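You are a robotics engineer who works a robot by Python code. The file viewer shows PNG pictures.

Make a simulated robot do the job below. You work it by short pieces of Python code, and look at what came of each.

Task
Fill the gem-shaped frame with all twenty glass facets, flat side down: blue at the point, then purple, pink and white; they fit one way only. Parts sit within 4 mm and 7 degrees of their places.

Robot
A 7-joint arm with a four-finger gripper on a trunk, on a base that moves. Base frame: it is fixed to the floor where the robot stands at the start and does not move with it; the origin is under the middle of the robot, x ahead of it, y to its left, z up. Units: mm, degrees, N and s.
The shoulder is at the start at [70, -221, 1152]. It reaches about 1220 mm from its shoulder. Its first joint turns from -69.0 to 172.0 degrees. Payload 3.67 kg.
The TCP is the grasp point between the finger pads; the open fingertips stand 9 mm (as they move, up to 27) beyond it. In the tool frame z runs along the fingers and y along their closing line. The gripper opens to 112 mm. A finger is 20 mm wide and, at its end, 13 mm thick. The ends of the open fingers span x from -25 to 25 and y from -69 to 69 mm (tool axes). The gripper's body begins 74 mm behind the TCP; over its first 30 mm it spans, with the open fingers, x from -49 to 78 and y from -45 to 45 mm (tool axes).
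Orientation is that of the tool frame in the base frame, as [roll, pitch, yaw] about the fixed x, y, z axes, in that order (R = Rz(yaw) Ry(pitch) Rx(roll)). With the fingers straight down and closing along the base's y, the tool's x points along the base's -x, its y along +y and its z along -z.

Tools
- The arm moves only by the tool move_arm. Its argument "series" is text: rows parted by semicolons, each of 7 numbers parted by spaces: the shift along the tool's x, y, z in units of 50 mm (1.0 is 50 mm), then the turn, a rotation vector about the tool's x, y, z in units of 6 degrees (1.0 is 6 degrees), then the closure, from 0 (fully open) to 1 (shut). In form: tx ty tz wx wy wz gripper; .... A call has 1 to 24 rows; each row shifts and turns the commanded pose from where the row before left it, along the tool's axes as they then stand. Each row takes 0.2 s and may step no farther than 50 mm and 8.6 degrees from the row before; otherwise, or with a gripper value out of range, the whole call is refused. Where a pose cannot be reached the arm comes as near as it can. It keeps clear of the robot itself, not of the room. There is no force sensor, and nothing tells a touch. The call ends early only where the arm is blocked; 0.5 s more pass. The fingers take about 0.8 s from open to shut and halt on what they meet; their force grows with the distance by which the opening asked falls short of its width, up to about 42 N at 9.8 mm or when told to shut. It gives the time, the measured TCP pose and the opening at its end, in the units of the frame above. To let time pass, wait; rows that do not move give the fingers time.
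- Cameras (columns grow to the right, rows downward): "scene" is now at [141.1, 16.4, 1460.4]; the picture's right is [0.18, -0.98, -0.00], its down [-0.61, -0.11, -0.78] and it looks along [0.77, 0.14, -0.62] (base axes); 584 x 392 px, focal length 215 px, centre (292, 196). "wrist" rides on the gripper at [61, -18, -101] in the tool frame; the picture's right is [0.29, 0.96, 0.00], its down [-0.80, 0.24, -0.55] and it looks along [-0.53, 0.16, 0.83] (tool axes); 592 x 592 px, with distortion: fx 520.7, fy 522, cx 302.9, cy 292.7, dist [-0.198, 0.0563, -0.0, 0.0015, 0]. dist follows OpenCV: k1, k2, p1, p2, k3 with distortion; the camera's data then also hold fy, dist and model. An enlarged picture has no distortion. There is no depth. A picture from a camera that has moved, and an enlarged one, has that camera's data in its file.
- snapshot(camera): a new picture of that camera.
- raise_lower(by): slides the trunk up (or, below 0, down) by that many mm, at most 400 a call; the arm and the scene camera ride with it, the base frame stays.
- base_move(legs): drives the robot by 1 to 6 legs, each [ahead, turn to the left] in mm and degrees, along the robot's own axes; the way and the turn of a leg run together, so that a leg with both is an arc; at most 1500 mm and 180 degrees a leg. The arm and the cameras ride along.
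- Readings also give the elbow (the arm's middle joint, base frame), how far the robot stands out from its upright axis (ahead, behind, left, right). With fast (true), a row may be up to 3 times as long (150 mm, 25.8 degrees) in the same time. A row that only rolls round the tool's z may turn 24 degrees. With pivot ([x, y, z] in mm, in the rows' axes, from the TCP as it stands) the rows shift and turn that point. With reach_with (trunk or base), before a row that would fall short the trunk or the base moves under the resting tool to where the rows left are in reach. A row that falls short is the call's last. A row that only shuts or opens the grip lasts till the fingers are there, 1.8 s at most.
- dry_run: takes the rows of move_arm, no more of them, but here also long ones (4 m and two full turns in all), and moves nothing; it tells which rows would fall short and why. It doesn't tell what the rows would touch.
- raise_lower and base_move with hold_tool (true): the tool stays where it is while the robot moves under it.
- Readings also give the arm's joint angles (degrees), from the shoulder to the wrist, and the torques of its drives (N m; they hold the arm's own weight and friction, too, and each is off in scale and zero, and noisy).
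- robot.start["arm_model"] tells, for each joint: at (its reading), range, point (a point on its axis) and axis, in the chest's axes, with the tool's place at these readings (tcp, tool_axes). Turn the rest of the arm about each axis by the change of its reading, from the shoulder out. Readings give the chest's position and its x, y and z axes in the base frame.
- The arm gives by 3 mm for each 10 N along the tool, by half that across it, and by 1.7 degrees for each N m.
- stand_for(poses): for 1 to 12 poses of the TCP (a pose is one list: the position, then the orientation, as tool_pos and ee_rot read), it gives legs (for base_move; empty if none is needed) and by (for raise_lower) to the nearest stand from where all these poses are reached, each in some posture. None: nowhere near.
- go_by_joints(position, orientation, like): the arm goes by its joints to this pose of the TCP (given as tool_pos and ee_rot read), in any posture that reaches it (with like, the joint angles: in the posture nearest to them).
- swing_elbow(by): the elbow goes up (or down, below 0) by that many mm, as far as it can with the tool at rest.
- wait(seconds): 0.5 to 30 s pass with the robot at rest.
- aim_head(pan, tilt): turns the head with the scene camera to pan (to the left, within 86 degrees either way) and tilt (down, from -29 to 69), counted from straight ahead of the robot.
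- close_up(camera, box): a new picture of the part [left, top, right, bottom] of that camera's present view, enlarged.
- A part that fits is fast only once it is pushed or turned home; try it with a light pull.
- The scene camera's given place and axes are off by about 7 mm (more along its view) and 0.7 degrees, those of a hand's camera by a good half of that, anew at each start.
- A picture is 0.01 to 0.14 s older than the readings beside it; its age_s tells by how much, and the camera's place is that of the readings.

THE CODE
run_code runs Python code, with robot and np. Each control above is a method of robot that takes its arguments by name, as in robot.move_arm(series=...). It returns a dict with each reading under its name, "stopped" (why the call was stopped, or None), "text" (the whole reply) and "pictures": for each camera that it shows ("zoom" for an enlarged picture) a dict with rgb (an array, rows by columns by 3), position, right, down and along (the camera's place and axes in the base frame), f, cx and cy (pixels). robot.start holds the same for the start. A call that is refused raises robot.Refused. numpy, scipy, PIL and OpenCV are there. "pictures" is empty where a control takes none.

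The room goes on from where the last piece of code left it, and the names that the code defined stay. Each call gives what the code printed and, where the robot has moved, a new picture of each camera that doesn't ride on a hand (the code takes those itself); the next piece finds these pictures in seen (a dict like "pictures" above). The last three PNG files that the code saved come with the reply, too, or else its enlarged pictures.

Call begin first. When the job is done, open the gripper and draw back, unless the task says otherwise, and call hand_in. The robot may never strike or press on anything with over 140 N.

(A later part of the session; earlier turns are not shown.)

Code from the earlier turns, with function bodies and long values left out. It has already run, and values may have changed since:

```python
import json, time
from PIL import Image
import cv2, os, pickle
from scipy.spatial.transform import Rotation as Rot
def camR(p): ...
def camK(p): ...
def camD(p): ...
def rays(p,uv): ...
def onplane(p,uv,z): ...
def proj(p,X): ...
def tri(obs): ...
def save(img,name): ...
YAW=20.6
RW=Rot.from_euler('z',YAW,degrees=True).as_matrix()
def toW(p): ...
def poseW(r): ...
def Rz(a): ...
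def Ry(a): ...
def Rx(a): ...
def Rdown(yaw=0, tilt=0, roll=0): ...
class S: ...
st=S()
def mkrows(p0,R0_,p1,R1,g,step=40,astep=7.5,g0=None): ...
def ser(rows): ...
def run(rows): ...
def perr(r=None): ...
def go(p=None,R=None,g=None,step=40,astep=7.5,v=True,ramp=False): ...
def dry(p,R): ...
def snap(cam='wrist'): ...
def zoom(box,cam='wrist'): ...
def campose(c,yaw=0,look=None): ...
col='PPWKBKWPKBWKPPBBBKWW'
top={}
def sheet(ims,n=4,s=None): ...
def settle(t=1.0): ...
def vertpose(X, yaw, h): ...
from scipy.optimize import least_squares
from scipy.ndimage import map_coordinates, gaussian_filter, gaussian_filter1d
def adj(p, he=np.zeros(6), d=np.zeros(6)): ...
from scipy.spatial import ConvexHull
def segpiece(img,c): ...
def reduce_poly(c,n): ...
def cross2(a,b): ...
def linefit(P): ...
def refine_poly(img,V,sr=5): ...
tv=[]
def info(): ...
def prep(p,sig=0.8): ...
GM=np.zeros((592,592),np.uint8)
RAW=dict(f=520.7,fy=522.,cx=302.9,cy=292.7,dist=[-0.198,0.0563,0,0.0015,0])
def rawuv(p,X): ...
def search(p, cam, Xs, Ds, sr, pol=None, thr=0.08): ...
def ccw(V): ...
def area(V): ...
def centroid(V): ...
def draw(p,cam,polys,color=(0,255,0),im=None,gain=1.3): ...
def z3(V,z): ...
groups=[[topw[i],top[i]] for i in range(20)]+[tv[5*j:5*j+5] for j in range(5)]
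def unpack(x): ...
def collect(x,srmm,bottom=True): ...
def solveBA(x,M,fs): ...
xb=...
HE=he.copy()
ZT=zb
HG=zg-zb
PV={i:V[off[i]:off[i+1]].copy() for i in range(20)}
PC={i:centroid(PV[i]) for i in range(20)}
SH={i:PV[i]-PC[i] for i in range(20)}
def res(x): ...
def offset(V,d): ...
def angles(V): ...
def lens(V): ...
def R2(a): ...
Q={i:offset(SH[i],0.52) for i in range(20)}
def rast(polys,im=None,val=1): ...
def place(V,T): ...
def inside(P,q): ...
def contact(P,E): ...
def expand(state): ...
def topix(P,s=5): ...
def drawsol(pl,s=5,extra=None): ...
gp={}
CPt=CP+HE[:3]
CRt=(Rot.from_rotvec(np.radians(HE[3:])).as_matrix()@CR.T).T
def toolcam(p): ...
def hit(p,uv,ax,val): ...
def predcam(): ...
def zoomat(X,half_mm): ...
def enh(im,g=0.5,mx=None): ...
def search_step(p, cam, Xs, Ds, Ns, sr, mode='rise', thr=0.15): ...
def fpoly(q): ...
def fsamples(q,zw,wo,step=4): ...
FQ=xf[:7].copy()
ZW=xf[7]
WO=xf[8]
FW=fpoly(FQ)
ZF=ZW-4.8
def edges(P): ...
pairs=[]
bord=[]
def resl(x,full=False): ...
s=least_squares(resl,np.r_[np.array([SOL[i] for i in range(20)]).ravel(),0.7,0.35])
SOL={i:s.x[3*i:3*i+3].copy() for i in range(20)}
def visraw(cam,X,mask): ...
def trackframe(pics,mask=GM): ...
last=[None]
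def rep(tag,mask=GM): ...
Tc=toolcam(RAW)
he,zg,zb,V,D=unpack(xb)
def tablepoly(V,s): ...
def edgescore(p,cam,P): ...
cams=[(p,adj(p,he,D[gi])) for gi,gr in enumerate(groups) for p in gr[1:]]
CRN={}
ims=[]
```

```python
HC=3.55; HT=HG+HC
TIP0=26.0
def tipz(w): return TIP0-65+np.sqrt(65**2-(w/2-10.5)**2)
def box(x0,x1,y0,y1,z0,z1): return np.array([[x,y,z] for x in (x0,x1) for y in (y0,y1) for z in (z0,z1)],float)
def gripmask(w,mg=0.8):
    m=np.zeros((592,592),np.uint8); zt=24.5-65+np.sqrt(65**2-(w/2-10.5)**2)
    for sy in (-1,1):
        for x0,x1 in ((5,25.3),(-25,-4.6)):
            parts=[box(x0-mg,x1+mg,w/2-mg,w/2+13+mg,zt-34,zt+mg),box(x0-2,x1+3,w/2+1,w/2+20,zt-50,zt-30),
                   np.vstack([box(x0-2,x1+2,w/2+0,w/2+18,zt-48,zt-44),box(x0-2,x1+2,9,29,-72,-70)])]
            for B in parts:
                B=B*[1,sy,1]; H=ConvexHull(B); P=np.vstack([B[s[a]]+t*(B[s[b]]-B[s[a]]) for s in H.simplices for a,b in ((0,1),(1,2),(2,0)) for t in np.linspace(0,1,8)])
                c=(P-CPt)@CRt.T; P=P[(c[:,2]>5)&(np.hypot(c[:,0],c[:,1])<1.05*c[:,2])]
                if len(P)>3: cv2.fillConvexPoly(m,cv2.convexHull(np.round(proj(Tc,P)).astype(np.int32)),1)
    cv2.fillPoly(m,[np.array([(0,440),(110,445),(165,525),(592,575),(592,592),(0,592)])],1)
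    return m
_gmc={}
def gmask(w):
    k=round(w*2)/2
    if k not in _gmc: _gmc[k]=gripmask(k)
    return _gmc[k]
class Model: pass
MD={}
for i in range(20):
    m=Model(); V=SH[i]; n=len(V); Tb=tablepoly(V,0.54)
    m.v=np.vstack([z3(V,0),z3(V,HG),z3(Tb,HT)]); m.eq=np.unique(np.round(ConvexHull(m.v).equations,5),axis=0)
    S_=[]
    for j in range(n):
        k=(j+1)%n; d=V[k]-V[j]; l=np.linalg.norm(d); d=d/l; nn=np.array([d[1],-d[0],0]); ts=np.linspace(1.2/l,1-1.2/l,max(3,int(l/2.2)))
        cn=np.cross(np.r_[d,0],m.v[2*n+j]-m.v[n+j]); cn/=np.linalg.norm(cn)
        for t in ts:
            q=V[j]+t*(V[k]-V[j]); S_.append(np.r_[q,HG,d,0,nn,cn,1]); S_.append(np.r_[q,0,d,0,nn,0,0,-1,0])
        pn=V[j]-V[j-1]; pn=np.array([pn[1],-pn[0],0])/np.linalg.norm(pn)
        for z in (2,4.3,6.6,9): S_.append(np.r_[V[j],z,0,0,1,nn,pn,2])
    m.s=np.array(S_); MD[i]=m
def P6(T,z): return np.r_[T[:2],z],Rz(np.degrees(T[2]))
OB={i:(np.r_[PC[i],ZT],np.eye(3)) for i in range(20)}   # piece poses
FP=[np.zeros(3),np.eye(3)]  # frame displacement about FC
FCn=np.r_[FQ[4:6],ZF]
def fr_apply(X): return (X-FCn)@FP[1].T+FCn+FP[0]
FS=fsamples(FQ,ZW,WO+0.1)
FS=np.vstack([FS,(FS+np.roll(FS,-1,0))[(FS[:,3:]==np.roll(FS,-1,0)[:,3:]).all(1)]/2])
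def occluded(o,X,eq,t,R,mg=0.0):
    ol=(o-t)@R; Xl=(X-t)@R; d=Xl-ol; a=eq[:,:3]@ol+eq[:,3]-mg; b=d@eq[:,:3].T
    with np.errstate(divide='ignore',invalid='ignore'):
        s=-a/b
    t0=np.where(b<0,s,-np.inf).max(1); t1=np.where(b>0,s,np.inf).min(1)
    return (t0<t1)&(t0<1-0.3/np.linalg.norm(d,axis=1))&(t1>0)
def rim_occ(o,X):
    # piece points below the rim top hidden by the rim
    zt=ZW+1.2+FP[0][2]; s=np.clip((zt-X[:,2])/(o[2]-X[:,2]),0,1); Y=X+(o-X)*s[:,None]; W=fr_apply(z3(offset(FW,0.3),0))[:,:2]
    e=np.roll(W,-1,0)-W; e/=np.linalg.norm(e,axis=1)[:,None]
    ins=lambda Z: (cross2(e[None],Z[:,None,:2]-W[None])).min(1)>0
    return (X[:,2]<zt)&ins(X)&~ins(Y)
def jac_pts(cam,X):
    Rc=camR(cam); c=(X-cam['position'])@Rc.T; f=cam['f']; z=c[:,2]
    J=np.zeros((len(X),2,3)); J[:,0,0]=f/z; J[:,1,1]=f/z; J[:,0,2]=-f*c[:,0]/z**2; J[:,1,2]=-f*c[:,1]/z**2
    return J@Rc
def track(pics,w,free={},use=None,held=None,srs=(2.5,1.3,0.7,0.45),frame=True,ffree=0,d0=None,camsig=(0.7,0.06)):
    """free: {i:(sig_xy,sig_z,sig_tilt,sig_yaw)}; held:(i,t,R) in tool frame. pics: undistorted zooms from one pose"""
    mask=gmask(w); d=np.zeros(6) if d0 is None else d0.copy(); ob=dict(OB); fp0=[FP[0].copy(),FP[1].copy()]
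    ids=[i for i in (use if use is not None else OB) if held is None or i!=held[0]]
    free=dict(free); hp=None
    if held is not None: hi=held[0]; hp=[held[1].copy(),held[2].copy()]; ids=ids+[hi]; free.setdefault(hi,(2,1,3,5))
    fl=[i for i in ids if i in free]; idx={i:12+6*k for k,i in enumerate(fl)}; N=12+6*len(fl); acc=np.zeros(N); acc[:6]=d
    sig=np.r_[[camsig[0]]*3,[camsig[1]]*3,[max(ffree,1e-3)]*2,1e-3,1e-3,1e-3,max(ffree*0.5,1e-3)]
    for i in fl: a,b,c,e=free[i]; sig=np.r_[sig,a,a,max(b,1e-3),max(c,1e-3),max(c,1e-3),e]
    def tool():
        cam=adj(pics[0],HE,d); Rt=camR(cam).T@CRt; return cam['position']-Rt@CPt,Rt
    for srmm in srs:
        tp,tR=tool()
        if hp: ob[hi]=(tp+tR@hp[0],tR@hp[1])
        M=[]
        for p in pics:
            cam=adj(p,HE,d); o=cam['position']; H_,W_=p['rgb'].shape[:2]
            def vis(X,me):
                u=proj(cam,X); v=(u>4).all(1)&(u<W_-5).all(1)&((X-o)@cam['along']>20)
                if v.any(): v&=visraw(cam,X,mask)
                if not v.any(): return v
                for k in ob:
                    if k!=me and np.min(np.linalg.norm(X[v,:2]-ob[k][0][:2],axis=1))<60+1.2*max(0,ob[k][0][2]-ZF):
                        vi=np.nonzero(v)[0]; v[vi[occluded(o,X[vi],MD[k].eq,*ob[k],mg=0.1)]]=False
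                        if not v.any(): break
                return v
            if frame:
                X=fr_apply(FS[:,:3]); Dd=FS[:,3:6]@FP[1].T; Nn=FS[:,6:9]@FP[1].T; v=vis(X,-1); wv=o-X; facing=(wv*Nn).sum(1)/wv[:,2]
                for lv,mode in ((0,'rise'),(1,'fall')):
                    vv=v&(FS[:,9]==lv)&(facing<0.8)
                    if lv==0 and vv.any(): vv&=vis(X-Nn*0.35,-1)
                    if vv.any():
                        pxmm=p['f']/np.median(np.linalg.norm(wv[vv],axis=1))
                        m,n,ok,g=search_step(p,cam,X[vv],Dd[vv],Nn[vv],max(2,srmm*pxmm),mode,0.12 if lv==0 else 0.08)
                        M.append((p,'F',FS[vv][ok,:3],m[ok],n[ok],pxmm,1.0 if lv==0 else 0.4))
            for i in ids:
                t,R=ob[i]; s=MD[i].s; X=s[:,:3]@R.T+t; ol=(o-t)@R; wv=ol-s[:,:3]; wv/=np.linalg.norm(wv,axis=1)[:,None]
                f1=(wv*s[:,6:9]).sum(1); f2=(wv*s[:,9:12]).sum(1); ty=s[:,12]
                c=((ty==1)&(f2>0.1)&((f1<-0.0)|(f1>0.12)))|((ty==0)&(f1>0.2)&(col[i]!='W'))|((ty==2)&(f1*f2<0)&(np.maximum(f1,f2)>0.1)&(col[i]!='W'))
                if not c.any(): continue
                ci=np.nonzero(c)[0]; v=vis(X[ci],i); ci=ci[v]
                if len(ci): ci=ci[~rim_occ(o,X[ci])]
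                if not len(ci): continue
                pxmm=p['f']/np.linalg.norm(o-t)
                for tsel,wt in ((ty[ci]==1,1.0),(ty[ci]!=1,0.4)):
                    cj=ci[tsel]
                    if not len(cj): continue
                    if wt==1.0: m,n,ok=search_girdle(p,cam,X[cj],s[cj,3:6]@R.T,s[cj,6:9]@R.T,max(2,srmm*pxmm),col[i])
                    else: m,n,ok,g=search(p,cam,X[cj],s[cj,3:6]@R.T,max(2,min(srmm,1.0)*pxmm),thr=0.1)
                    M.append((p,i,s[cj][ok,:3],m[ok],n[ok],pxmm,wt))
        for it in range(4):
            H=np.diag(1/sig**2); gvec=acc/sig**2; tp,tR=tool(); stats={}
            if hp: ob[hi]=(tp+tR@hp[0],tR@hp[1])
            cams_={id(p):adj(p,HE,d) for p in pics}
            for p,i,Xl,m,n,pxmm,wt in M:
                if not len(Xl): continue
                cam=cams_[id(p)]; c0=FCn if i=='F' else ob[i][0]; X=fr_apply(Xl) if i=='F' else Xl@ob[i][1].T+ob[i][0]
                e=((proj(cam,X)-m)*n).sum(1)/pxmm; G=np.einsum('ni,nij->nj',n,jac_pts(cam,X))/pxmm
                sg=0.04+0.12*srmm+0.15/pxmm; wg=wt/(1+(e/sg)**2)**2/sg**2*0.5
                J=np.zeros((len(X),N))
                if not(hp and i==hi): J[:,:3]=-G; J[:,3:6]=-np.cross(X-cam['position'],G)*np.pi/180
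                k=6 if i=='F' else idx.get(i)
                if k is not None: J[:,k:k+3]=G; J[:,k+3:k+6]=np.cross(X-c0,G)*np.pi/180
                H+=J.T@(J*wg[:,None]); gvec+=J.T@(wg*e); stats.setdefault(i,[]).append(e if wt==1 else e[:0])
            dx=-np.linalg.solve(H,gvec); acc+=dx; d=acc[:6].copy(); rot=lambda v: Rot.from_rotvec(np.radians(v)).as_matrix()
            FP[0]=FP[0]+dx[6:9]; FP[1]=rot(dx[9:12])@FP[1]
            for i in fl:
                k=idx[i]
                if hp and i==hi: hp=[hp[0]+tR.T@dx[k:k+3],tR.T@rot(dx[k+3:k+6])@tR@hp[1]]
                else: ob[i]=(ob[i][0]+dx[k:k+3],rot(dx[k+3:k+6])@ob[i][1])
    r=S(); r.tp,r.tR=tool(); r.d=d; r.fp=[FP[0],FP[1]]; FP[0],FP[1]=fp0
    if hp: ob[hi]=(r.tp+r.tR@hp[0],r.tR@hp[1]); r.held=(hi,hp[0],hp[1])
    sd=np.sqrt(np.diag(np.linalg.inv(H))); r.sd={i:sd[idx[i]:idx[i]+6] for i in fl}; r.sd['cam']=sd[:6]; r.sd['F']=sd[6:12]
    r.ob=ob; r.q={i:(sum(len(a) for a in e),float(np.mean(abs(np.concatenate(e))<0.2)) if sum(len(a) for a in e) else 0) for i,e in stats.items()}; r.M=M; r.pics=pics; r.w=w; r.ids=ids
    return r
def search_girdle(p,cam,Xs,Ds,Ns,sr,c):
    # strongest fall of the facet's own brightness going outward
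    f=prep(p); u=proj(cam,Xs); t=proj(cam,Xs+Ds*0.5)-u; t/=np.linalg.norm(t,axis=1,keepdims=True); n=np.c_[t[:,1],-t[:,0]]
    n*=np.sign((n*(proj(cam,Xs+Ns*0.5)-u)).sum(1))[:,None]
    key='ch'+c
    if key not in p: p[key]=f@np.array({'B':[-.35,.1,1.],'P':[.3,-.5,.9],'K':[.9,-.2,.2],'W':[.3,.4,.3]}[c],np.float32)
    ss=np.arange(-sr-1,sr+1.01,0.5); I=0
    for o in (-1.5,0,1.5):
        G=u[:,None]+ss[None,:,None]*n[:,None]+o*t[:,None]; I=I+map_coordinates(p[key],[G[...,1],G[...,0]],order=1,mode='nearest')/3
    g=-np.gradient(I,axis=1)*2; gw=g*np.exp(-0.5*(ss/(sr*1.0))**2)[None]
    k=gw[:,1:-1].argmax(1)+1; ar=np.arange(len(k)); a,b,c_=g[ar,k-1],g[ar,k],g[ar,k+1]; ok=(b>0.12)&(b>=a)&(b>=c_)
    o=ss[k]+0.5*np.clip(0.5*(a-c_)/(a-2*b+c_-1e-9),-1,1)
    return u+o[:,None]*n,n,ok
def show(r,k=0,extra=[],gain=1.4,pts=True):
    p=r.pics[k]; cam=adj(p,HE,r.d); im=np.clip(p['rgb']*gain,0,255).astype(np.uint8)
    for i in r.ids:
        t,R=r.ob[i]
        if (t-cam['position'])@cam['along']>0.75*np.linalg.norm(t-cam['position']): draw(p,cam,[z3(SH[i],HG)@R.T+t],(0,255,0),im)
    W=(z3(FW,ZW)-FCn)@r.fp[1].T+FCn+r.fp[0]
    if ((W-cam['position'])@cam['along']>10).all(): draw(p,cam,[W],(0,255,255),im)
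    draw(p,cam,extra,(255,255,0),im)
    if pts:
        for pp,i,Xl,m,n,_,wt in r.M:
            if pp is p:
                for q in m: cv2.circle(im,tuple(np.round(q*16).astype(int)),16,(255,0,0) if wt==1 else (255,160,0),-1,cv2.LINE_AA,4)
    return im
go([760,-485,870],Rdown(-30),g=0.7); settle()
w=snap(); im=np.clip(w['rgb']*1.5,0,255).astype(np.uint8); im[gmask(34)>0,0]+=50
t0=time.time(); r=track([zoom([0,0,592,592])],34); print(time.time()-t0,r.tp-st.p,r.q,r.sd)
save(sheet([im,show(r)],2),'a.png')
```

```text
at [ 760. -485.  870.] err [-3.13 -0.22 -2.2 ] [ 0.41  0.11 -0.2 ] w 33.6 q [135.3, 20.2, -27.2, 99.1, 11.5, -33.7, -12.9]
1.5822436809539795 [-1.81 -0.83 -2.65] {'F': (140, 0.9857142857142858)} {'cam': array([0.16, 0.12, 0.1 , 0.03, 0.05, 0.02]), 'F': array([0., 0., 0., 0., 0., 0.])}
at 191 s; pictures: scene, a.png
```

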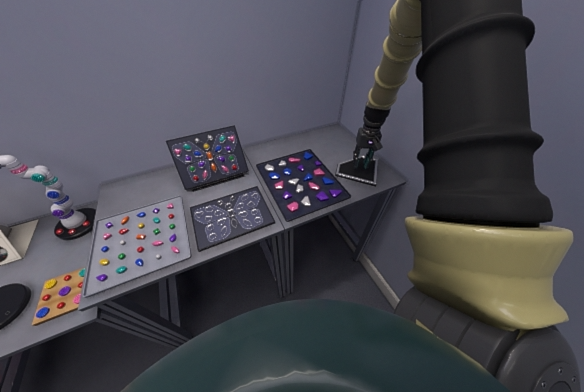

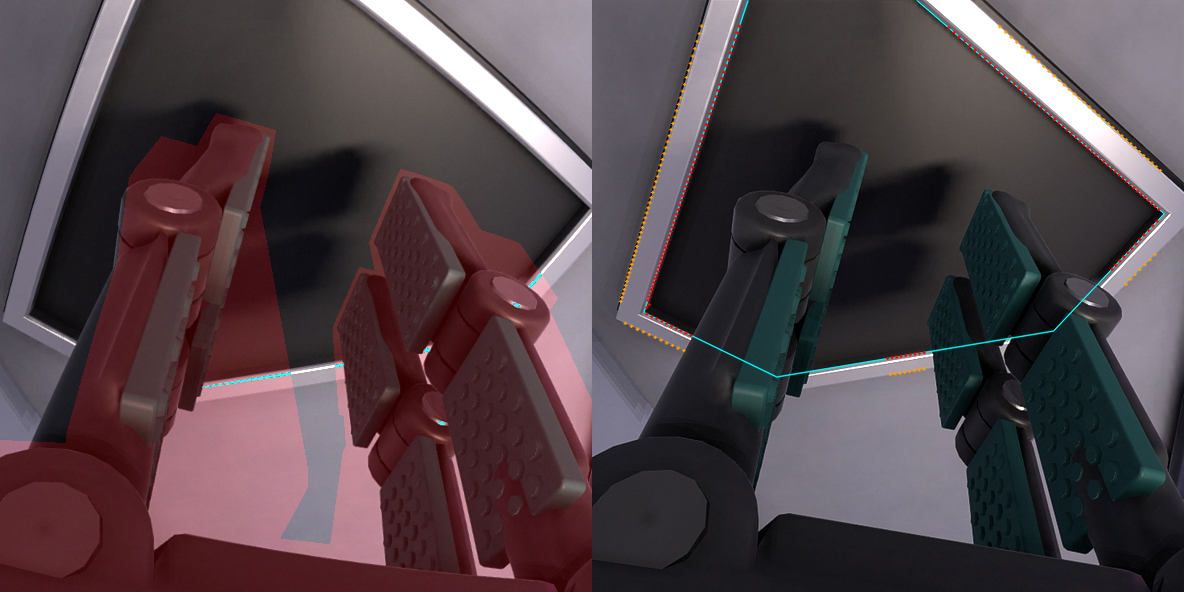

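```python
def gripmask(w,mg=0.7):
    m=np.zeros((592,592),np.uint8); zt=24.5-65+np.sqrt(65**2-(w/2-10.5)**2)
    for sy in (-1,1):
        for x0,x1 in ((5,25.3),(-25,-4.6)):
            parts=[box(x0-mg,x1+mg,w/2-mg,w/2+12+mg,zt-34,zt+mg),box(x0-1,x1+1.5,w/2+2,w/2+18,zt-48,zt-36),
                   np.vstack([box(x0-1,x1+1,w/2+1,w/2+18,zt-48,zt-44),box(x0-1,x1+1,14+w*0.03,33,-72,-70)])]
            for B in parts:
                B=B*[1,sy,1]; H=ConvexHull(B); P=np.vstack([B[s[a]]+t*(B[s[b]]-B[s[a]]) for s in H.simplices for a,b in ((0,1),(1,2),(2,0)) for t in np.linspace(0,1,12)])
                c=(P-CPt)@CRt.T; P=P[(c[:,2]>5)&(np.hypot(c[:,0],c[:,1])<1.05*c[:,2])]
                if len(P)>3: cv2.fillConvexPoly(m,cv2.convexHull(np.round(proj(Tc,P)).astype(np.int32)),1)
    cv2.fillPoly(m,[np.array([(0,440),(110,445),(165,525),(592,575),(592,592),(0,592)])],1)
    return m
_gmc.clear()
ims=[]
for g in (0.55,0.85):
    im=np.clip(gp[g][1]['rgb']*1.5,0,200).astype(np.uint8); im[gmask(gp[g][0])>0,0]+=50; ims.append(im)
def quad(): return [zoom(b) for b in ([0,0,330,330],[262,0,592,330],[130,200,460,530])]
def look(**kw): return track(quad(),st.last['width'],**kw)
go([760,-485,843],v=False); settle(0.7); r=look(use=[]); e0=r.tp-st.p; print(r.tp,e0)
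for k in range(14):
    go(st.p+[0,0,-1],v=False); rr=settle(0.7); r=look(use=[]); e=r.tp-st.p
    print('cmd %.1f true %.2f above floor %.2f'%(st.p[2],r.tp[2],r.tp[2]-ZF),e,rr['width'],rr['joint torques'],np.degrees(Rot.from_matrix(r.tR@st.R.T).as_rotvec()))
    if e[2]-e0[2]>3.0: break
ims.append(snap()['rgb']); ims.append(zoom([330,150,480,300])['rgb'])
go(st.p+[0,0,15]); save(sheet(ims,2),'a.png')
```

```text
[ 758.03 -487.14  838.84] [-1.97 -2.14 -4.16]
cmd 842.0 true 838.66 above floor 28.30 [-0.31 -1.38 -3.34] 33.6 [41.2, -19.95, -2.31, -11.34, -0.15, -0.11, -0.05] [ 0.39 -0.12 -0.19]
cmd 841.0 true 838.80 above floor 28.43 [-0.88 -1.   -2.2 ] 33.6 [41.26, -20.66, -1.82, -12.05, -0.13, -0.15, -0.08] [ 0.45 -0.1  -0.22]
cmd 840.0 true 838.23 above floor 27.87 [-1.09 -0.13 -1.77] 33.6 [41.38, -20.0, -1.94, -11.82, -0.02, -0.13, -0.09] [ 0.41 -0.04 -0.22]
cmd 839.0 true 837.50 above floor 27.14 [-0.94 -0.67 -1.5 ] 33.6 [41.72, -21.21, -2.23, -12.71, -0.04, -0.15, -0.09] [ 0.38 -0.11 -0.22]
cmd 838.0 true 836.86 above floor 26.50 [-1.25  0.1  -1.14] 33.6 [41.56, -20.45, -2.4, -11.79, -0.05, -0.12, -0.07] [ 0.46 -0.16 -0.22]
at [ 760. -485.  853.] err [ 0.28 -0.54 -0.4 ] [ 0.26 -0.15 -0.2 ] w 33.6 q [134.0, 20.9, -26.5, 98.9, 11.4, -32.4, -12.9]
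at 200 s; pictures: scene, a.png
```

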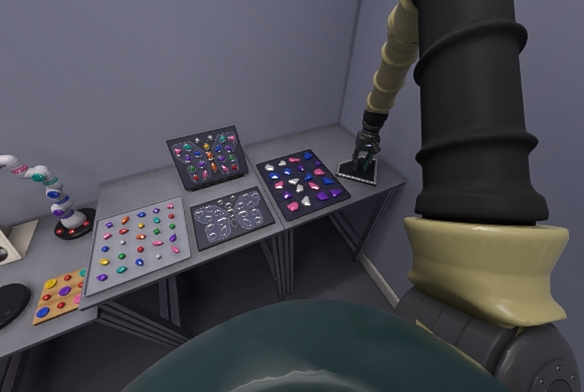

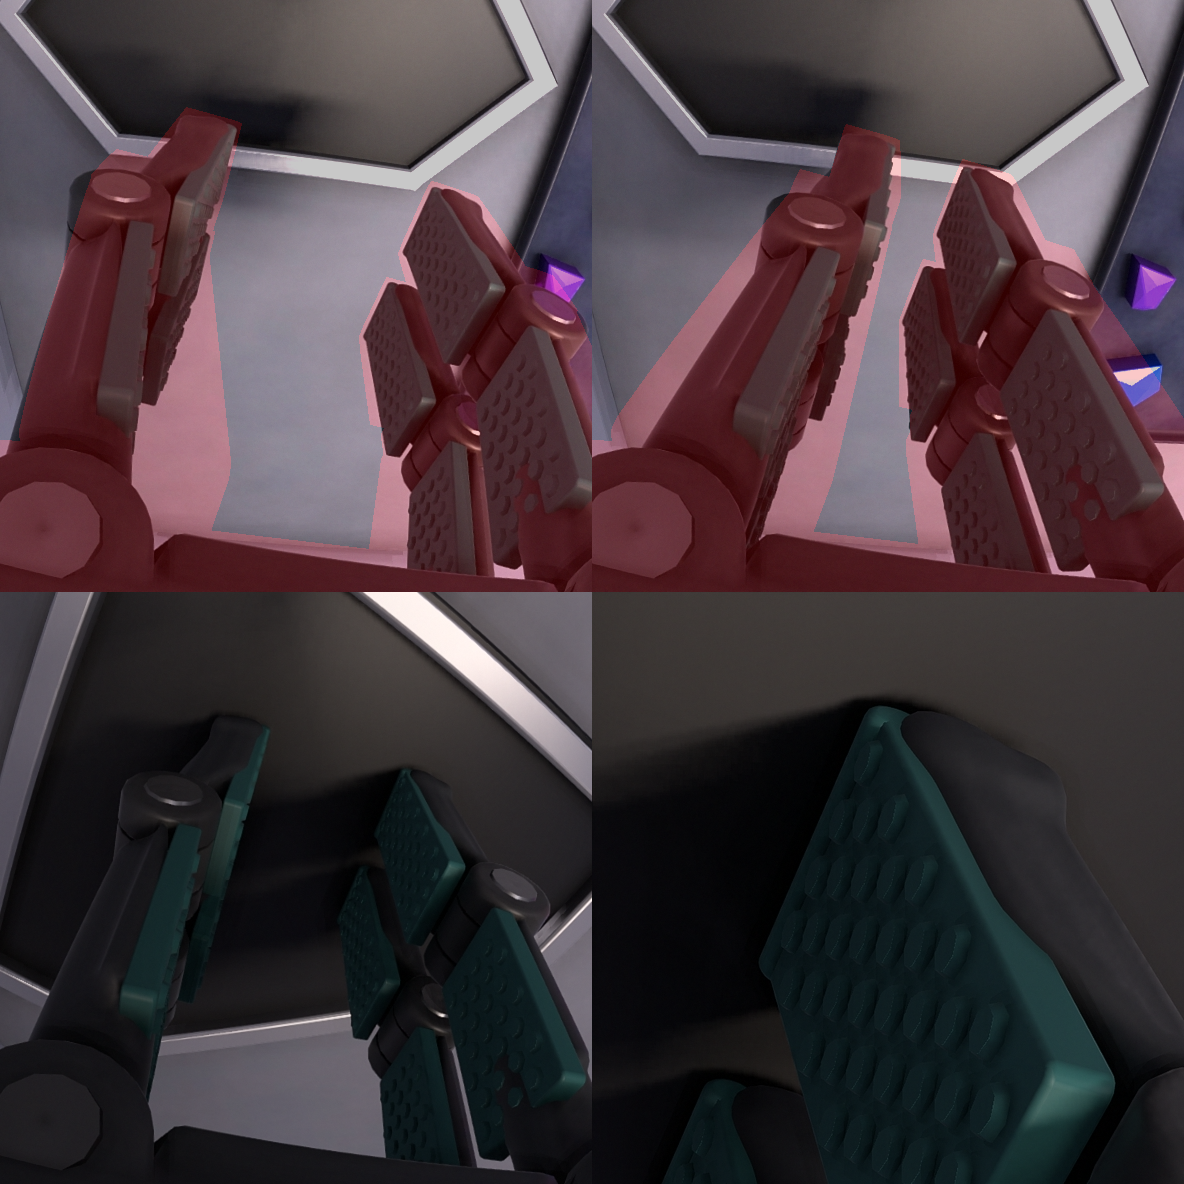

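```python
go([760,-485,842],v=False); rr=settle(0.7); r=look(use=[]); print(r.tp,r.tp-st.p); 
go([760,-485,839],v=False); rr=settle(0.7); tq0=np.array(rr['joint torques'])
for k in range(10):
    go(st.p+[0,0,-0.8],v=False); rr=settle(0.7); r=look(use=[]); e=r.tp-st.p; dt=np.array(rr['joint torques'])-tq0
    print('cmd %.1f true %.2f above floor %.2f'%(st.p[2],r.tp[2],r.tp[2]-ZF),e,rr['width'],dt,np.degrees(Rot.from_matrix(r.tR@st.R.T).as_rotvec()))
    if dt[0]<-4 or st.p[2]<832: break
ims=[snap()['rgb'],zoom([330,150,480,300])['rgb']]
go(st.p+[0,0,25]); save(sheet(ims,2),'a.png'); r=look(use=[],ffree=0)
```

```text
[ 758.43 -485.54  841.45] [-1.57 -0.54 -0.55]
cmd 838.2 true 837.27 above floor 26.91 [-0.61 -1.46 -0.93] 33.6 [-0.47  0.15 -0.1  -0.53 -0.06  0.08  0.05] [ 0.47 -0.08 -0.21]
cmd 837.4 true 836.55 above floor 26.19 [-0.82 -0.86 -0.85] 33.6 [-1.2   0.41 -1.11  0.16  0.    0.28 -0.11] [ 0.39 -0.1  -0.23]
cmd 836.6 true 836.54 above floor 26.18 [-0.81 -0.88 -0.06] 33.6 [-0.87  1.12 -0.41 -0.32 -0.12  0.18  0.03] [ 0.39 -0.11 -0.23]
cmd 835.8 true 836.49 above floor 26.13 [-0.81 -0.89  0.69] 33.6 [-2.51  1.09 -0.79  0.68 -0.16  0.36 -0.05] [ 0.33 -0.08 -0.23]
cmd 835.0 true 836.49 above floor 26.13 [-0.8  -0.89  1.49] 33.6 [-2.39  1.18 -1.05  0.06 -0.08  0.46 -0.01] [ 0.33 -0.08 -0.23]
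cmd 834.2 true 837.18 above floor 26.82 [-1.58 -1.57  2.98] 33.6 [-3.6   2.04 -0.89  0.84 -0.16  0.4   0.01] [ 0.24 -0.03 -0.26]
cmd 833.4 true 837.12 above floor 26.76 [-1.56 -1.53  3.72] 33.6 [-4.66  2.59 -0.55  1.5  -0.04  0.41  0.01] [ 0.15  0.01 -0.27]
at [ 760.  -485.   858.4] err [-1.18  0.97  1.1 ] [ 0.31 -0.06 -0.2 ] w 33.6 q [134.3, 20.0, -27.2, 99.1, 12.9, -33.0, -13.9]
at 212 s; pictures: scene, a.png
```

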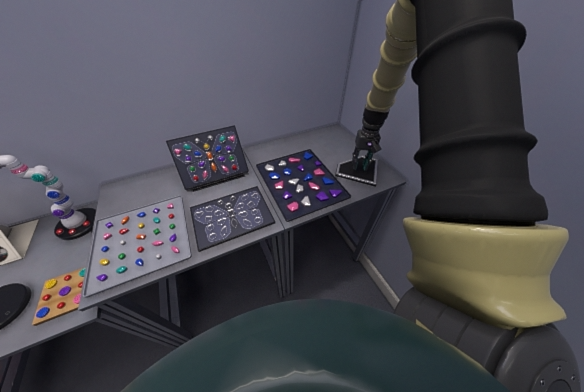

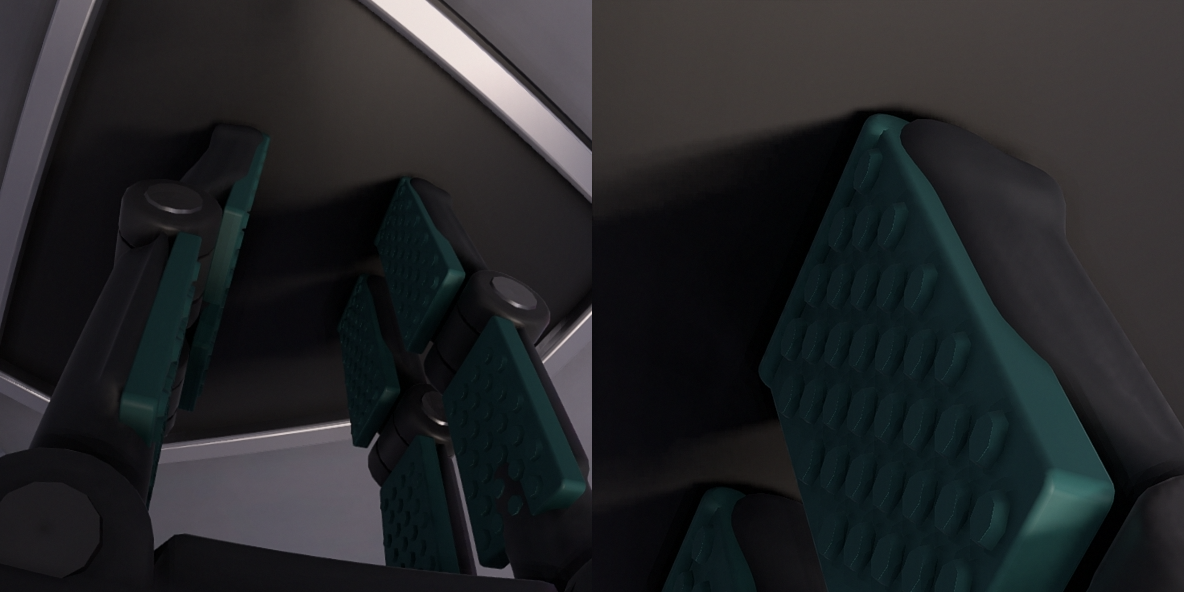

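```python
TIP0=26.45
go([760,-485,848],v=False); settle(0.7); pics=quad()
rng=np.random.default_rng(0)
def shifted(pics,dd):
    out=[]
    for p in pics: q=dict(p); q['position']=p['position']+dd; out.append(q)
    return out
for p in pics: prep(p)
rs_=[]
for k in range(8):
    r=track(shifted(pics,rng.normal(0,0.9,3)*(k>0)),33.6,use=[]); print(r.tp,r.q); rs_.append(r)
z=[r.tp[2] for r in rs_]
save(sheet([show(rs_[np.argmin(z)],k) for k in range(3)]+[show(rs_[np.argmax(z)],k) for k in range(3)],3),'a.png')
```

```text
[ 759.05 -484.22  849.43] {'F': (128, 1.0)}
[ 759.05 -484.23  849.45] {'F': (128, 1.0)}
[ 759.99 -483.42  848.61] {'F': (120, 0.95)}
[ 759.02 -484.23  849.41] {'F': (128, 1.0)}
[ 757.2  -484.18  849.34] {'F': (74, 1.0)}
[ 759.03 -484.23  849.41] {'F': (128, 1.0)}
[ 759.98 -483.42  848.61] {'F': (119, 0.957983193277311)}
[ 759.07 -484.22  849.47] {'F': (128, 1.0)}
at 213 s; pictures: scene, a.png
```

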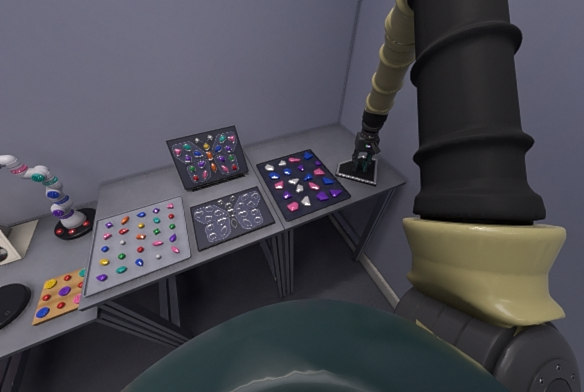

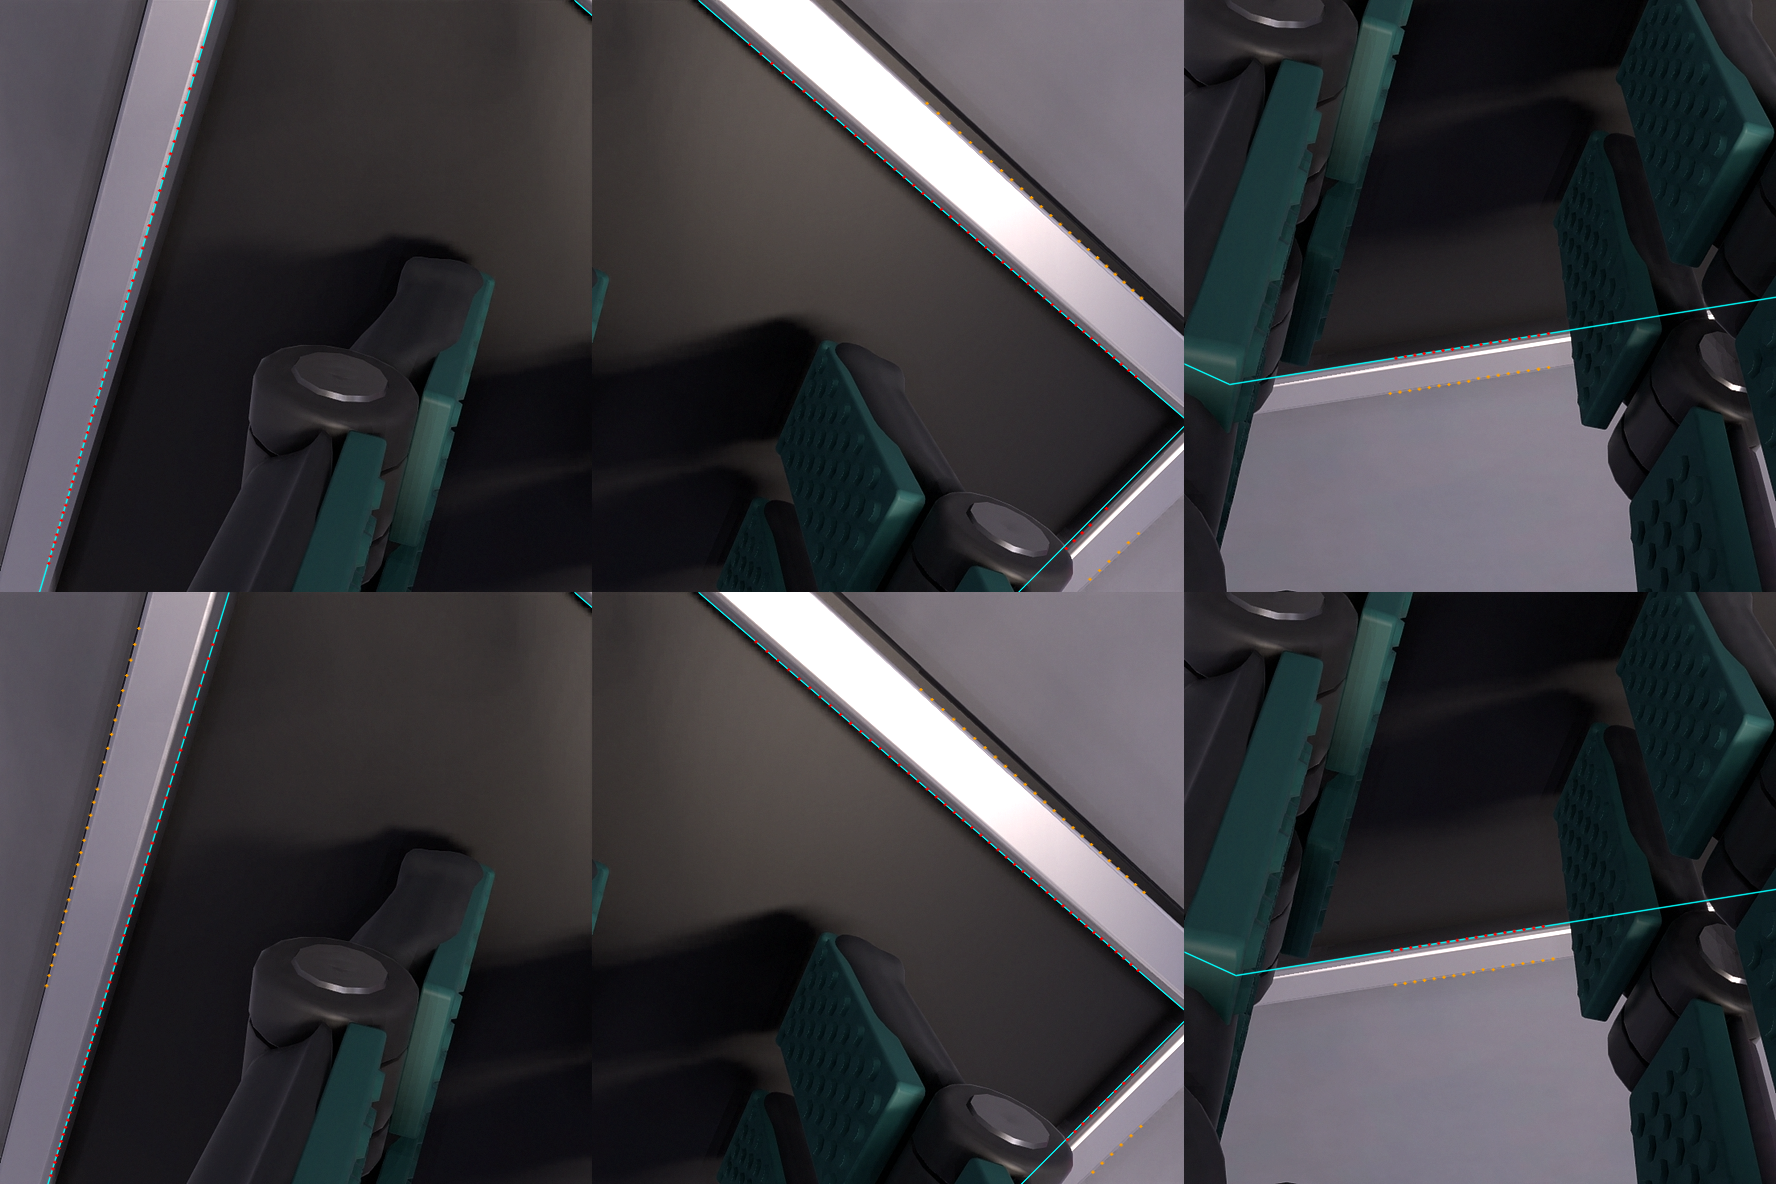

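```python
CHW={'B':[-.35,.1,1.],'P':[.3,-.5,.9],'K':[.9,-.2,.2],'W':[.3,.4,.3],'L':[1/3,1/3,1/3]}
def chan(p,c):
    if 'ch'+c not in p: p['ch'+c]=prep(p)@np.array(CHW[c],np.float32)
    return p['ch'+c]
def profile(p,cam,X,Dd,Nn,c,rng_mm,pxmm):
    u=proj(cam,X); t=proj(cam,X+Dd*0.5)-u; t/=np.linalg.norm(t,axis=1,keepdims=True)+1e-12; n=np.c_[t[:,1],-t[:,0]]
    n*=np.where((n*(proj(cam,X+Nn*0.5)-u)).sum(1)<0,-1,1)[:,None]
    K=int(np.ceil(rng_mm*pxmm/0.5))+2; ss=np.arange(-K,K+1)*0.5; I=0
    for o in (-2,0,2):
        G=u[:,None]+ss[None,:,None]*n[:,None]+o*t[:,None]; I=I+map_coordinates(chan(p,c),[G[...,1],G[...,0]],order=1,mode='nearest')/3
    return u,n,ss,-np.gradient(I,axis=1)*2
from scipy.ndimage import maximum_filter1d
def track(pics,w,free={},use=None,held=None,frame=True,ffree=0,camsig=(0.7,0.06),rngp=2.5,rngc=2.4):
    mask=gmask(w); ob=dict(OB); fp0=[FP[0].copy(),FP[1].copy()]
    ids=[i for i in (use if use is not None else OB) if held is None or i!=held[0]]
    free=dict(free); hp=None; hi=None
    if held is not None: hi=held[0]; hp=[held[1].copy(),held[2].copy()]; ids=ids+[hi]; free.setdefault(hi,(2,1,3,5))
    fl=[i for i in ids if i in free]; idx={i:12+6*k for k,i in enumerate(fl)}; N=12+6*len(fl); acc=np.zeros(N)
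    sig=np.r_[[camsig[0]]*3,[camsig[1]]*3,[max(ffree,1e-3)]*2,1e-3,1e-3,1e-3,max(ffree*0.5,1e-3)]
    for i in fl: a,b,c,e=free[i]; sig=np.r_[sig,a,a,max(b,1e-3),max(c,1e-3),max(c,1e-3),e]
    rot=lambda v: Rot.from_rotvec(np.radians(v)).as_matrix()
    def tool():
        cam=adj(pics[0],HE,acc[:6]); Rt=camR(cam).T@CRt; return cam['position']-Rt@CPt,Rt
    def apply(dx):
        tp,tR=tool(); acc[:]+=dx; FP[0]=FP[0]+dx[6:9]; FP[1]=rot(dx[9:12])@FP[1]
        for i in fl:
            k=idx[i]
            if i==hi: hp[:]=[hp[0]+tR.T@dx[k:k+3],tR.T@rot(dx[k+3:k+6])@tR@hp[1]]
            else: ob[i]=(ob[i][0]+dx[k:k+3],rot(dx[k+3:k+6])@ob[i][1])
        tp,tR=tool()
        if hp: ob[hi]=(tp+tR@hp[0],tR@hp[1])
    apply(np.zeros(N))
    def gather(rng_mm,only=None):
        out=[]
        for p in pics:
            cam=adj(p,HE,acc[:6]); o=cam['position']; W_=p['rgb'].shape[1]
            def vis(X,me):
                u=proj(cam,X); v=(u>4).all(1)&(u<W_-5).all(1)&((X-o)@cam['along']>20)
                if not v.any(): return v
                ru=rawuv(cam,X); ri=np.clip(ru,0,591).astype(int); v&=mask[ri[:,1],ri[:,0]]==0
                for k in ob:
                    if not v.any(): break
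                    if k!=me and np.min(np.linalg.norm(X[v,:2]-ob[k][0][:2],axis=1))<55+1.2*max(0,ob[k][0][2]-ZF):
                        vi=np.nonzero(v)[0]; v[vi[occluded(o,X[vi],MD[k].eq,*ob[k],mg=0.1)]]=False
                return v
            def add(i,Xl,X,Dd,Nn,c,sgn,wt):
                if not len(X): return
                pxmm=p['f']/np.median((X-o)@cam['along']); u,n,ss,g=profile(p,cam,X,Dd,Nn,c,rng_mm,pxmm)
                g=abs(g) if sgn==0 else g*sgn
                out.append((p,i,Xl,X,u,n,ss,g,pxmm,wt,np.einsum('ni,nij->nj',n,jac_pts(cam,X))))
            if frame and (only is None):
                X=fr_apply(FS[:,:3]); Dd=FS[:,3:6]@FP[1].T; Nn=FS[:,6:9]@FP[1].T; v=vis(X,-1); wv=o-X; facing=(wv*Nn).sum(1)/wv[:,2]
                for lv in (0,1):
                    vv=v&(FS[:,9]==lv)&(facing<0.8)
                    if lv==0 and vv.any(): vv&=vis(X-Nn*0.3,-1)
                    add('F',FS[vv,:3],X[vv],Dd[vv],Nn[vv],'L',-1 if lv==0 else 1,1.0 if lv==0 else 0.5)
            for i in (ids if only is None else only):
                t,R=ob[i]
                if (t-o)@cam['along']<0.6*np.linalg.norm(t-o): continue
                s=MD[i].s; X=s[:,:3]@R.T+t; ol=(o-t)@R; wv=ol-s[:,:3]; wv/=np.linalg.norm(wv,axis=1)[:,None]
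                f1=(wv*s[:,6:9]).sum(1); f2=(wv*s[:,9:12]).sum(1); ty=s[:,12]
                c=((ty==1)&(f2>0.1)&((f1<-0.0)|(f1>0.12)))|((ty==0)&(f1>0.2)&(col[i]!='W'))|((ty==2)&(f1*f2<0)&(np.maximum(f1,f2)>0.1)&(col[i]!='W'))
                ci=np.nonzero(c)[0]
                if len(ci): ci=ci[vis(X[ci],i)]
                if len(ci): ci=ci[~rim_occ(o,X[ci])]
                if not len(ci): continue
                Nn=s[:,6:9].copy(); Nn[ty==0]=[0,0,-1]; Nn[ty==2]+=s[ty==2,9:12]
                up=(ty==1)&(f1<0); Nn[up]=Nn[up]+[0,0,0.5]
                for tsel,wt in ((ty[ci]==1,1.0),(ty[ci]!=1,0.4)):
                    cj=ci[tsel]; add(i,s[cj,:3],X[cj],s[cj,3:6]@R.T,Nn[cj]@R.T,col[i],1,wt)
        return out
    def gridscore(E,Jf,grid,tol):
        sc=np.zeros(len(grid))
        for e in E:
            p,i,Xl,X,u,n,ss,g,pxmm,wt,G=e; resp=np.tanh(np.clip(g,0,None)/0.35); resp=gaussian_filter1d(maximum_filter1d(resp,max(1,int(tol*pxmm*2)),axis=1),tol*pxmm*1.2,axis=1)
            k=np.round((Jf(e)@grid.T)/0.5).astype(int)+len(ss)//2; okk=(k>=0)&(k<len(ss))
            sc+=(np.take_along_axis(resp,np.clip(k,0,len(ss)-1),1)*okk).sum(0)*(1.0 if i=='F' else wt)
        return sc
    def mesh(*a): return np.stack(np.meshgrid(*a,indexing='ij'),-1).reshape(-1,len(a))
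    E=[e for e in gather(rngc*1.5) if e[1]!=hi and not(e[1] in free and free[e[1]][0]>1.01)]
    if E:
        a=np.arange(-rngc,rngc+.01,0.3); grid=mesh(a,a,a); sc=gridscore(E,lambda e:-e[10],grid,0.25)-0.5*(grid**2).sum(1)/camsig[0]**2*1.0
        dx=np.zeros(N); dx[:3]=grid[sc.argmax()]; apply(dx)
    dx=np.zeros(N); E=gather(rngp*1.8,[i for i in fl if free[i][0]>0.2]) if fl else []
    for i in fl:
        Ei=[e for e in E if e[1]==i]
        if not Ei: continue
        rr=min(rngp,free[i][0]*3); a=np.linspace(-rr,rr,2*int(rr/0.25)+1); ra=min(free[i][3]*2.5,8); b=np.linspace(-ra,ra,2*int(ra/0.8)+1); grid=mesh(a,a,b)
        sc=gridscore(Ei,lambda e:np.c_[e[10][:,:2],np.cross(e[3]-ob[i][0],e[10])[:,2]*np.pi/180],grid,0.22)-0.5*((grid/[free[i][0],free[i][0],free[i][3]])**2).sum(1)
        g=grid[sc.argmax()]; k=idx[i]; dx[k:k+2]=g[:2]; dx[k+5]=g[2]
    apply(dx)
    for srmm in (0.6,0.4,0.3):
        M=[]
        for p,i,Xl,X,u,n,ss,g,pxmm,wt,G in gather(srmm+0.1):
            gw=g*np.exp(-0.5*(ss/(srmm*pxmm))**2)[None]; k=gw[:,1:-1].argmax(1)+1; ar=np.arange(len(k))
            for _ in range(2): k=np.clip(k+(g[ar,k+1]>g[ar,k])*1-(g[ar,k-1]>g[ar,k])*1,1,len(ss)-2)
            a,b,c_=g[ar,k-1],g[ar,k],g[ar,k+1]; ok=(b>0.1)&(b>=a)&(b>=c_); o=ss[k]+0.5*np.clip(0.5*(a-c_)/(a-2*b+c_-1e-9),-1,1)
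            M.append((p,i,Xl[ok],(u+o[:,None]*n)[ok],n[ok],pxmm,wt,len(ok)))
        for it in range(3):
            H=np.diag(1/sig**2); gvec=acc/sig**2; stats={}; cams_={id(p):adj(p,HE,acc[:6]) for p in pics}
            for p,i,Xl,m,n,pxmm,wt,nt in M:
                s_=stats.setdefault(i,[0,0]); s_[0]+=nt*(wt>=.5)
                if not len(Xl): continue
                cam=cams_[id(p)]; c0=FCn if i=='F' else ob[i][0]; X=fr_apply(Xl) if i=='F' else Xl@ob[i][1].T+ob[i][0]
                e=((proj(cam,X)-m)*n).sum(1)/pxmm; G=np.einsum('ni,nij->nj',n,jac_pts(cam,X))/pxmm
                sg=0.04+0.25*srmm+0.15/pxmm; wg=wt/(1+(e/sg)**2)**2/sg**2*0.5
                J=np.zeros((len(X),N))
                if i!=hi: J[:,:3]=-G; J[:,3:6]=-np.cross(X-cam['position'],G)*np.pi/180
                k=6 if i=='F' else idx.get(i)
                if k is not None: J[:,k:k+3]=G; J[:,k+3:k+6]=np.cross(X-c0,G)*np.pi/180
                H+=J.T@(J*wg[:,None]); gvec+=J.T@(wg*e); s_[1]+=(abs(e)<0.2).sum()*(wt>=.5)
            apply(-np.linalg.solve(H,gvec))
    r=S(); r.tp,r.tR=tool(); r.d=acc[:6].copy(); r.fp=[FP[0],FP[1]]; FP[0],FP[1]=fp0
    if hp: r.held=(hi,hp[0],hp[1])
    sd=np.sqrt(np.diag(np.linalg.inv(H))); r.sd={i:sd[idx[i]:idx[i]+6] for i in fl}; r.sd['cam']=sd[:6]; r.sd['F']=sd[6:12]
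    r.ob=ob; r.q={i:(int(a),round(float(b/max(a,1)),2)) for i,(a,b) in stats.items()}; r.M=[m[:7] for m in M]; r.pics=pics; r.w=w; r.ids=ids
    return r
for k in range(8):
    t0=time.time(); r=track(shifted(pics,rng.normal(0,0.9,3)*(k>0)),33.6,use=[]); print(r.tp,r.q,round(time.time()-t0,1))
for k in (2,4):
    t0=time.time(); r=track(tv[5*k+1:5*k+5],112,frame=False,free={9:(2,0,0,3),10:(2,0,0,3)}); print(r.d,D[20+k],r.q,r.ob[9][0]-OB[9][0],r.ob[10][0]-OB[10][0],round(time.time()-t0,1))
save(sheet([show(r,k) for k in range(4)],2),'a.png')
```

```text
[ 759.04 -484.22  849.4 ] {'F': (254, 0.93)} 0.4
[ 759.02 -484.24  849.32] {'F': (254, 0.94)} 0.4
[ 759.03 -484.23  849.39] {'F': (254, 0.93)} 0.3
[ 759.06 -484.21  849.41] {'F': (254, 0.93)} 0.2
[ 759.04 -484.22  849.41] {'F': (254, 0.93)} 0.2
[ 759.08 -484.22  849.47] {'F': (254, 0.92)} 0.2
[ 759.07 -484.2   849.43] {'F': (254, 0.93)} 0.2
[ 759.07 -484.2   849.44] {'F': (254, 0.93)} 0.2
[-0.41 -0.16  0.09 -0.06  0.03  0.02] [-0.43 -0.19 -0.01 -0.04  0.02  0.02] {0: (56, 0.88), 1: (87, 0.99), 2: (69, 1.0), 3: (60, 1.0), 4: (52, 1.0), 5: (90, 1.0), 6: (56, 1.0), 8: (20, 1.0), 9: (86, 0.85), 10: (45, 1.0), 13: (79, 0.96), 14: (67, 0.75), 17: (13, 0.69), 18: (4, 1.0), 7: (24, 0.92), 11: (26, 1.0), 15: (56, 1.0), 19: (9, 1.0)} [-0.14  0.24  0.  ] [-0.04 -0.05  0.  ] 2.0
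[-0.36 -0.05 -0.54 -0.07  0.   -0.03] [-0.32 -0.08 -0.7  -0.05  0.02 -0.03] {8: (39, 1.0), 9: (105, 1.0), 10: (109, 1.0), 13: (39, 1.0), 14: (61, 0.95), 17: (5, 1.0), 0: (2, 0.5), 1: (32, 0.97), 4: (59, 1.0), 5: (59, 1.0), 6: (63, 1.0), 7: (73, 0.93), 11: (75, 1.0), 15: (42, 0.93), 2: (34, 1.0), 3: (53, 1.0)} [ 0.   -0.01  0.  ] [ 0.03  0.02 -0.  ] 1.9
at 213 s; pictures: a.png
```

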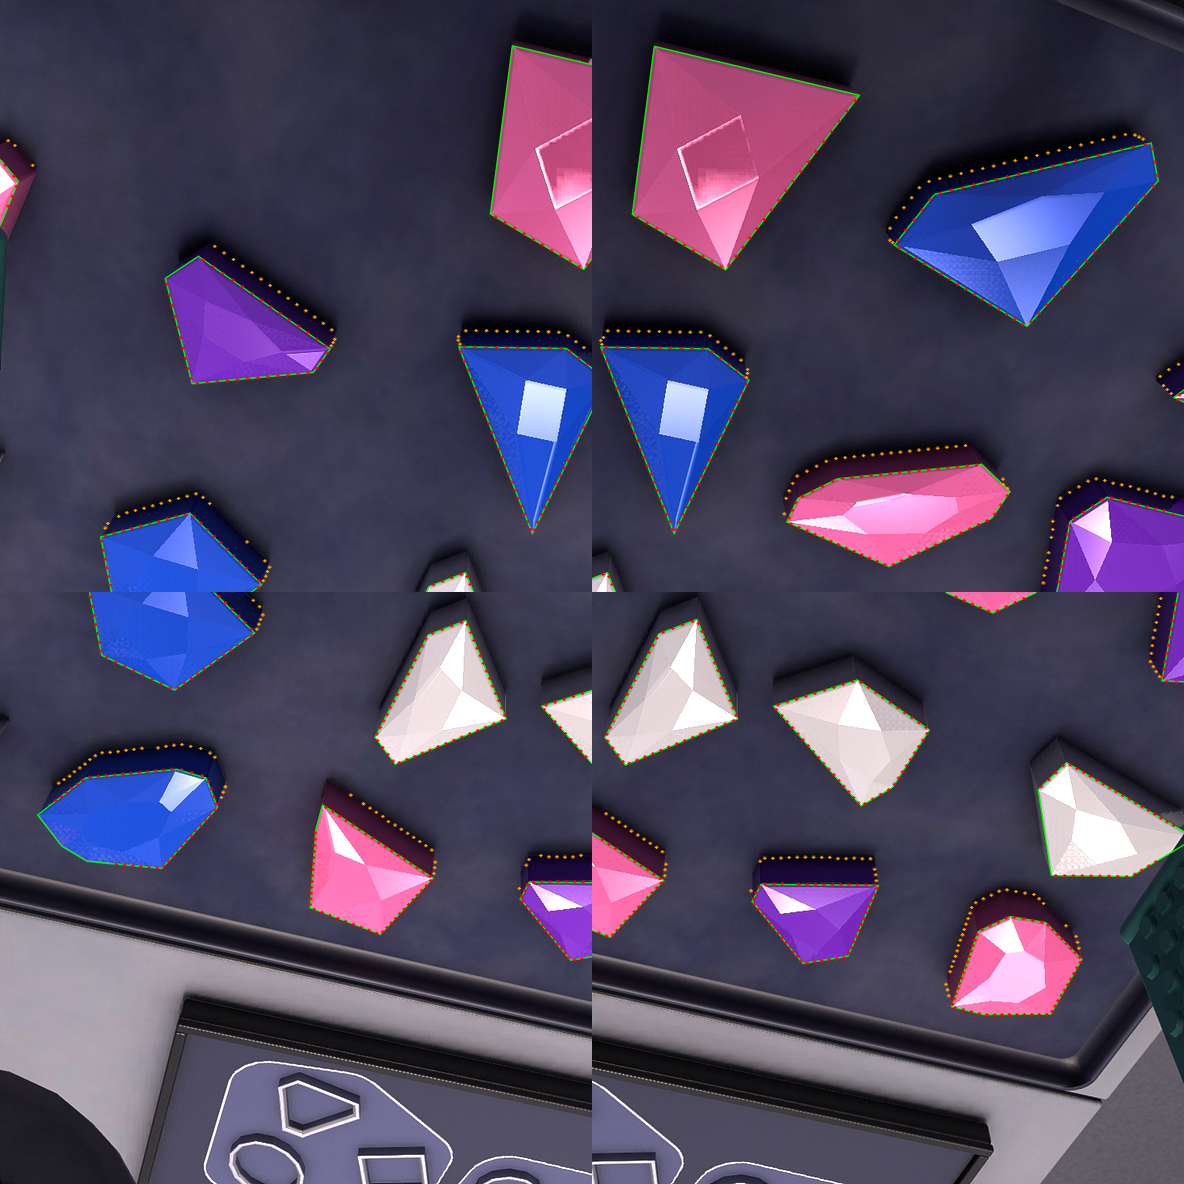

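```python
def outv():
    r=st.last; x,y,h=r['robot x, y, heading']; b=RW.T@[x,y,0]; a=np.radians(h-YAW)
    return b[1]-r['stands out'][3]+np.sin(a)*(st.p[0]-b[0])
go([780,-500,900],v=False); ims=[]
for yaw in (20,0,-20,-45,-70,-90,-110,-135,-160,-180):
    go(R=Rdown(yaw),v=False); r=settle(0.5); print(yaw,round(poseW(r)[0][1]-outv(),1),r['joint angles'],RW.T@np.array(r['elbow']))
    if yaw in (0,-45,-90):
        s_=snap('scene'); u=proj(s_,st.p+[0,0,130])[0]; ims.append(enh(zoom([u[0]-75,u[1]-50,u[0]+75,u[1]+50],'scene')['rgb'],0.7))
go(R=Rdown(-30)); info()
save(np.vstack(ims),'a.png')
```

```text
20 63.8 [139.9, 27.4, -21.2, 95.3, -8.3, -38.3, -47.4] [ 492.31 -348.07 1477.4 ]
0 65.0 [138.5, 24.2, -24.0, 95.5, -0.7, -37.8, -33.6] [ 506.38 -321.74 1482.6 ]
-20 69.8 [137.0, 21.2, -26.7, 95.4, 7.2, -38.1, -19.7] [ 521.15 -302.61 1479.5 ]
-45 70.0 [134.7, 17.2, -30.3, 95.5, 16.8, -39.0, -1.7] [ 542.4  -269.68 1472.8 ]
-70 69.9 [132.0, 13.3, -34.3, 95.5, 26.9, -40.8, 15.7] [ 568.43 -235.67 1463.2 ]
-90 69.7 [130.0, 10.6, -37.2, 95.4, 33.6, -42.7, 30.8] [ 581.29 -215.93 1455.6 ]
-110 68.0 [127.6, 7.6, -40.5, 95.4, 40.1, -45.0, 46.3] [ 599.92 -191.95 1442.5 ]
-135 67.6 [124.6, 4.3, -44.7, 95.4, 47.5, -48.5, 66.8] [ 613.14 -162.2  1422.  ]
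-160 64.4 [121.8, 1.6, -48.2, 95.2, 52.8, -51.7, 88.7] [ 627.68 -138.29 1403.7 ]
-180 63.9 [119.6, -0.1, -51.1, 95.2, 56.9, -54.4, 106.1] [ 641.56 -127.8  1390.1 ]
at [ 780. -500.  900.] err [-1.71 -1.29 -1.7 ] [ 0.31 -0.06  0.1 ] w 33.6 q [135.8, 19.5, -28.4, 95.3, 11.7, -38.2, -13.2]
elbow [ 536.29 -289.61 1477.2 ] out [747.0, 280.0, 300.0, 695.0] q [135.8, 19.5, -28.4, 95.3, 11.7, -38.2, -13.2] chest [ 107.07  126.84 1152.  ]
at 236 s; pictures: scene, a.png
```

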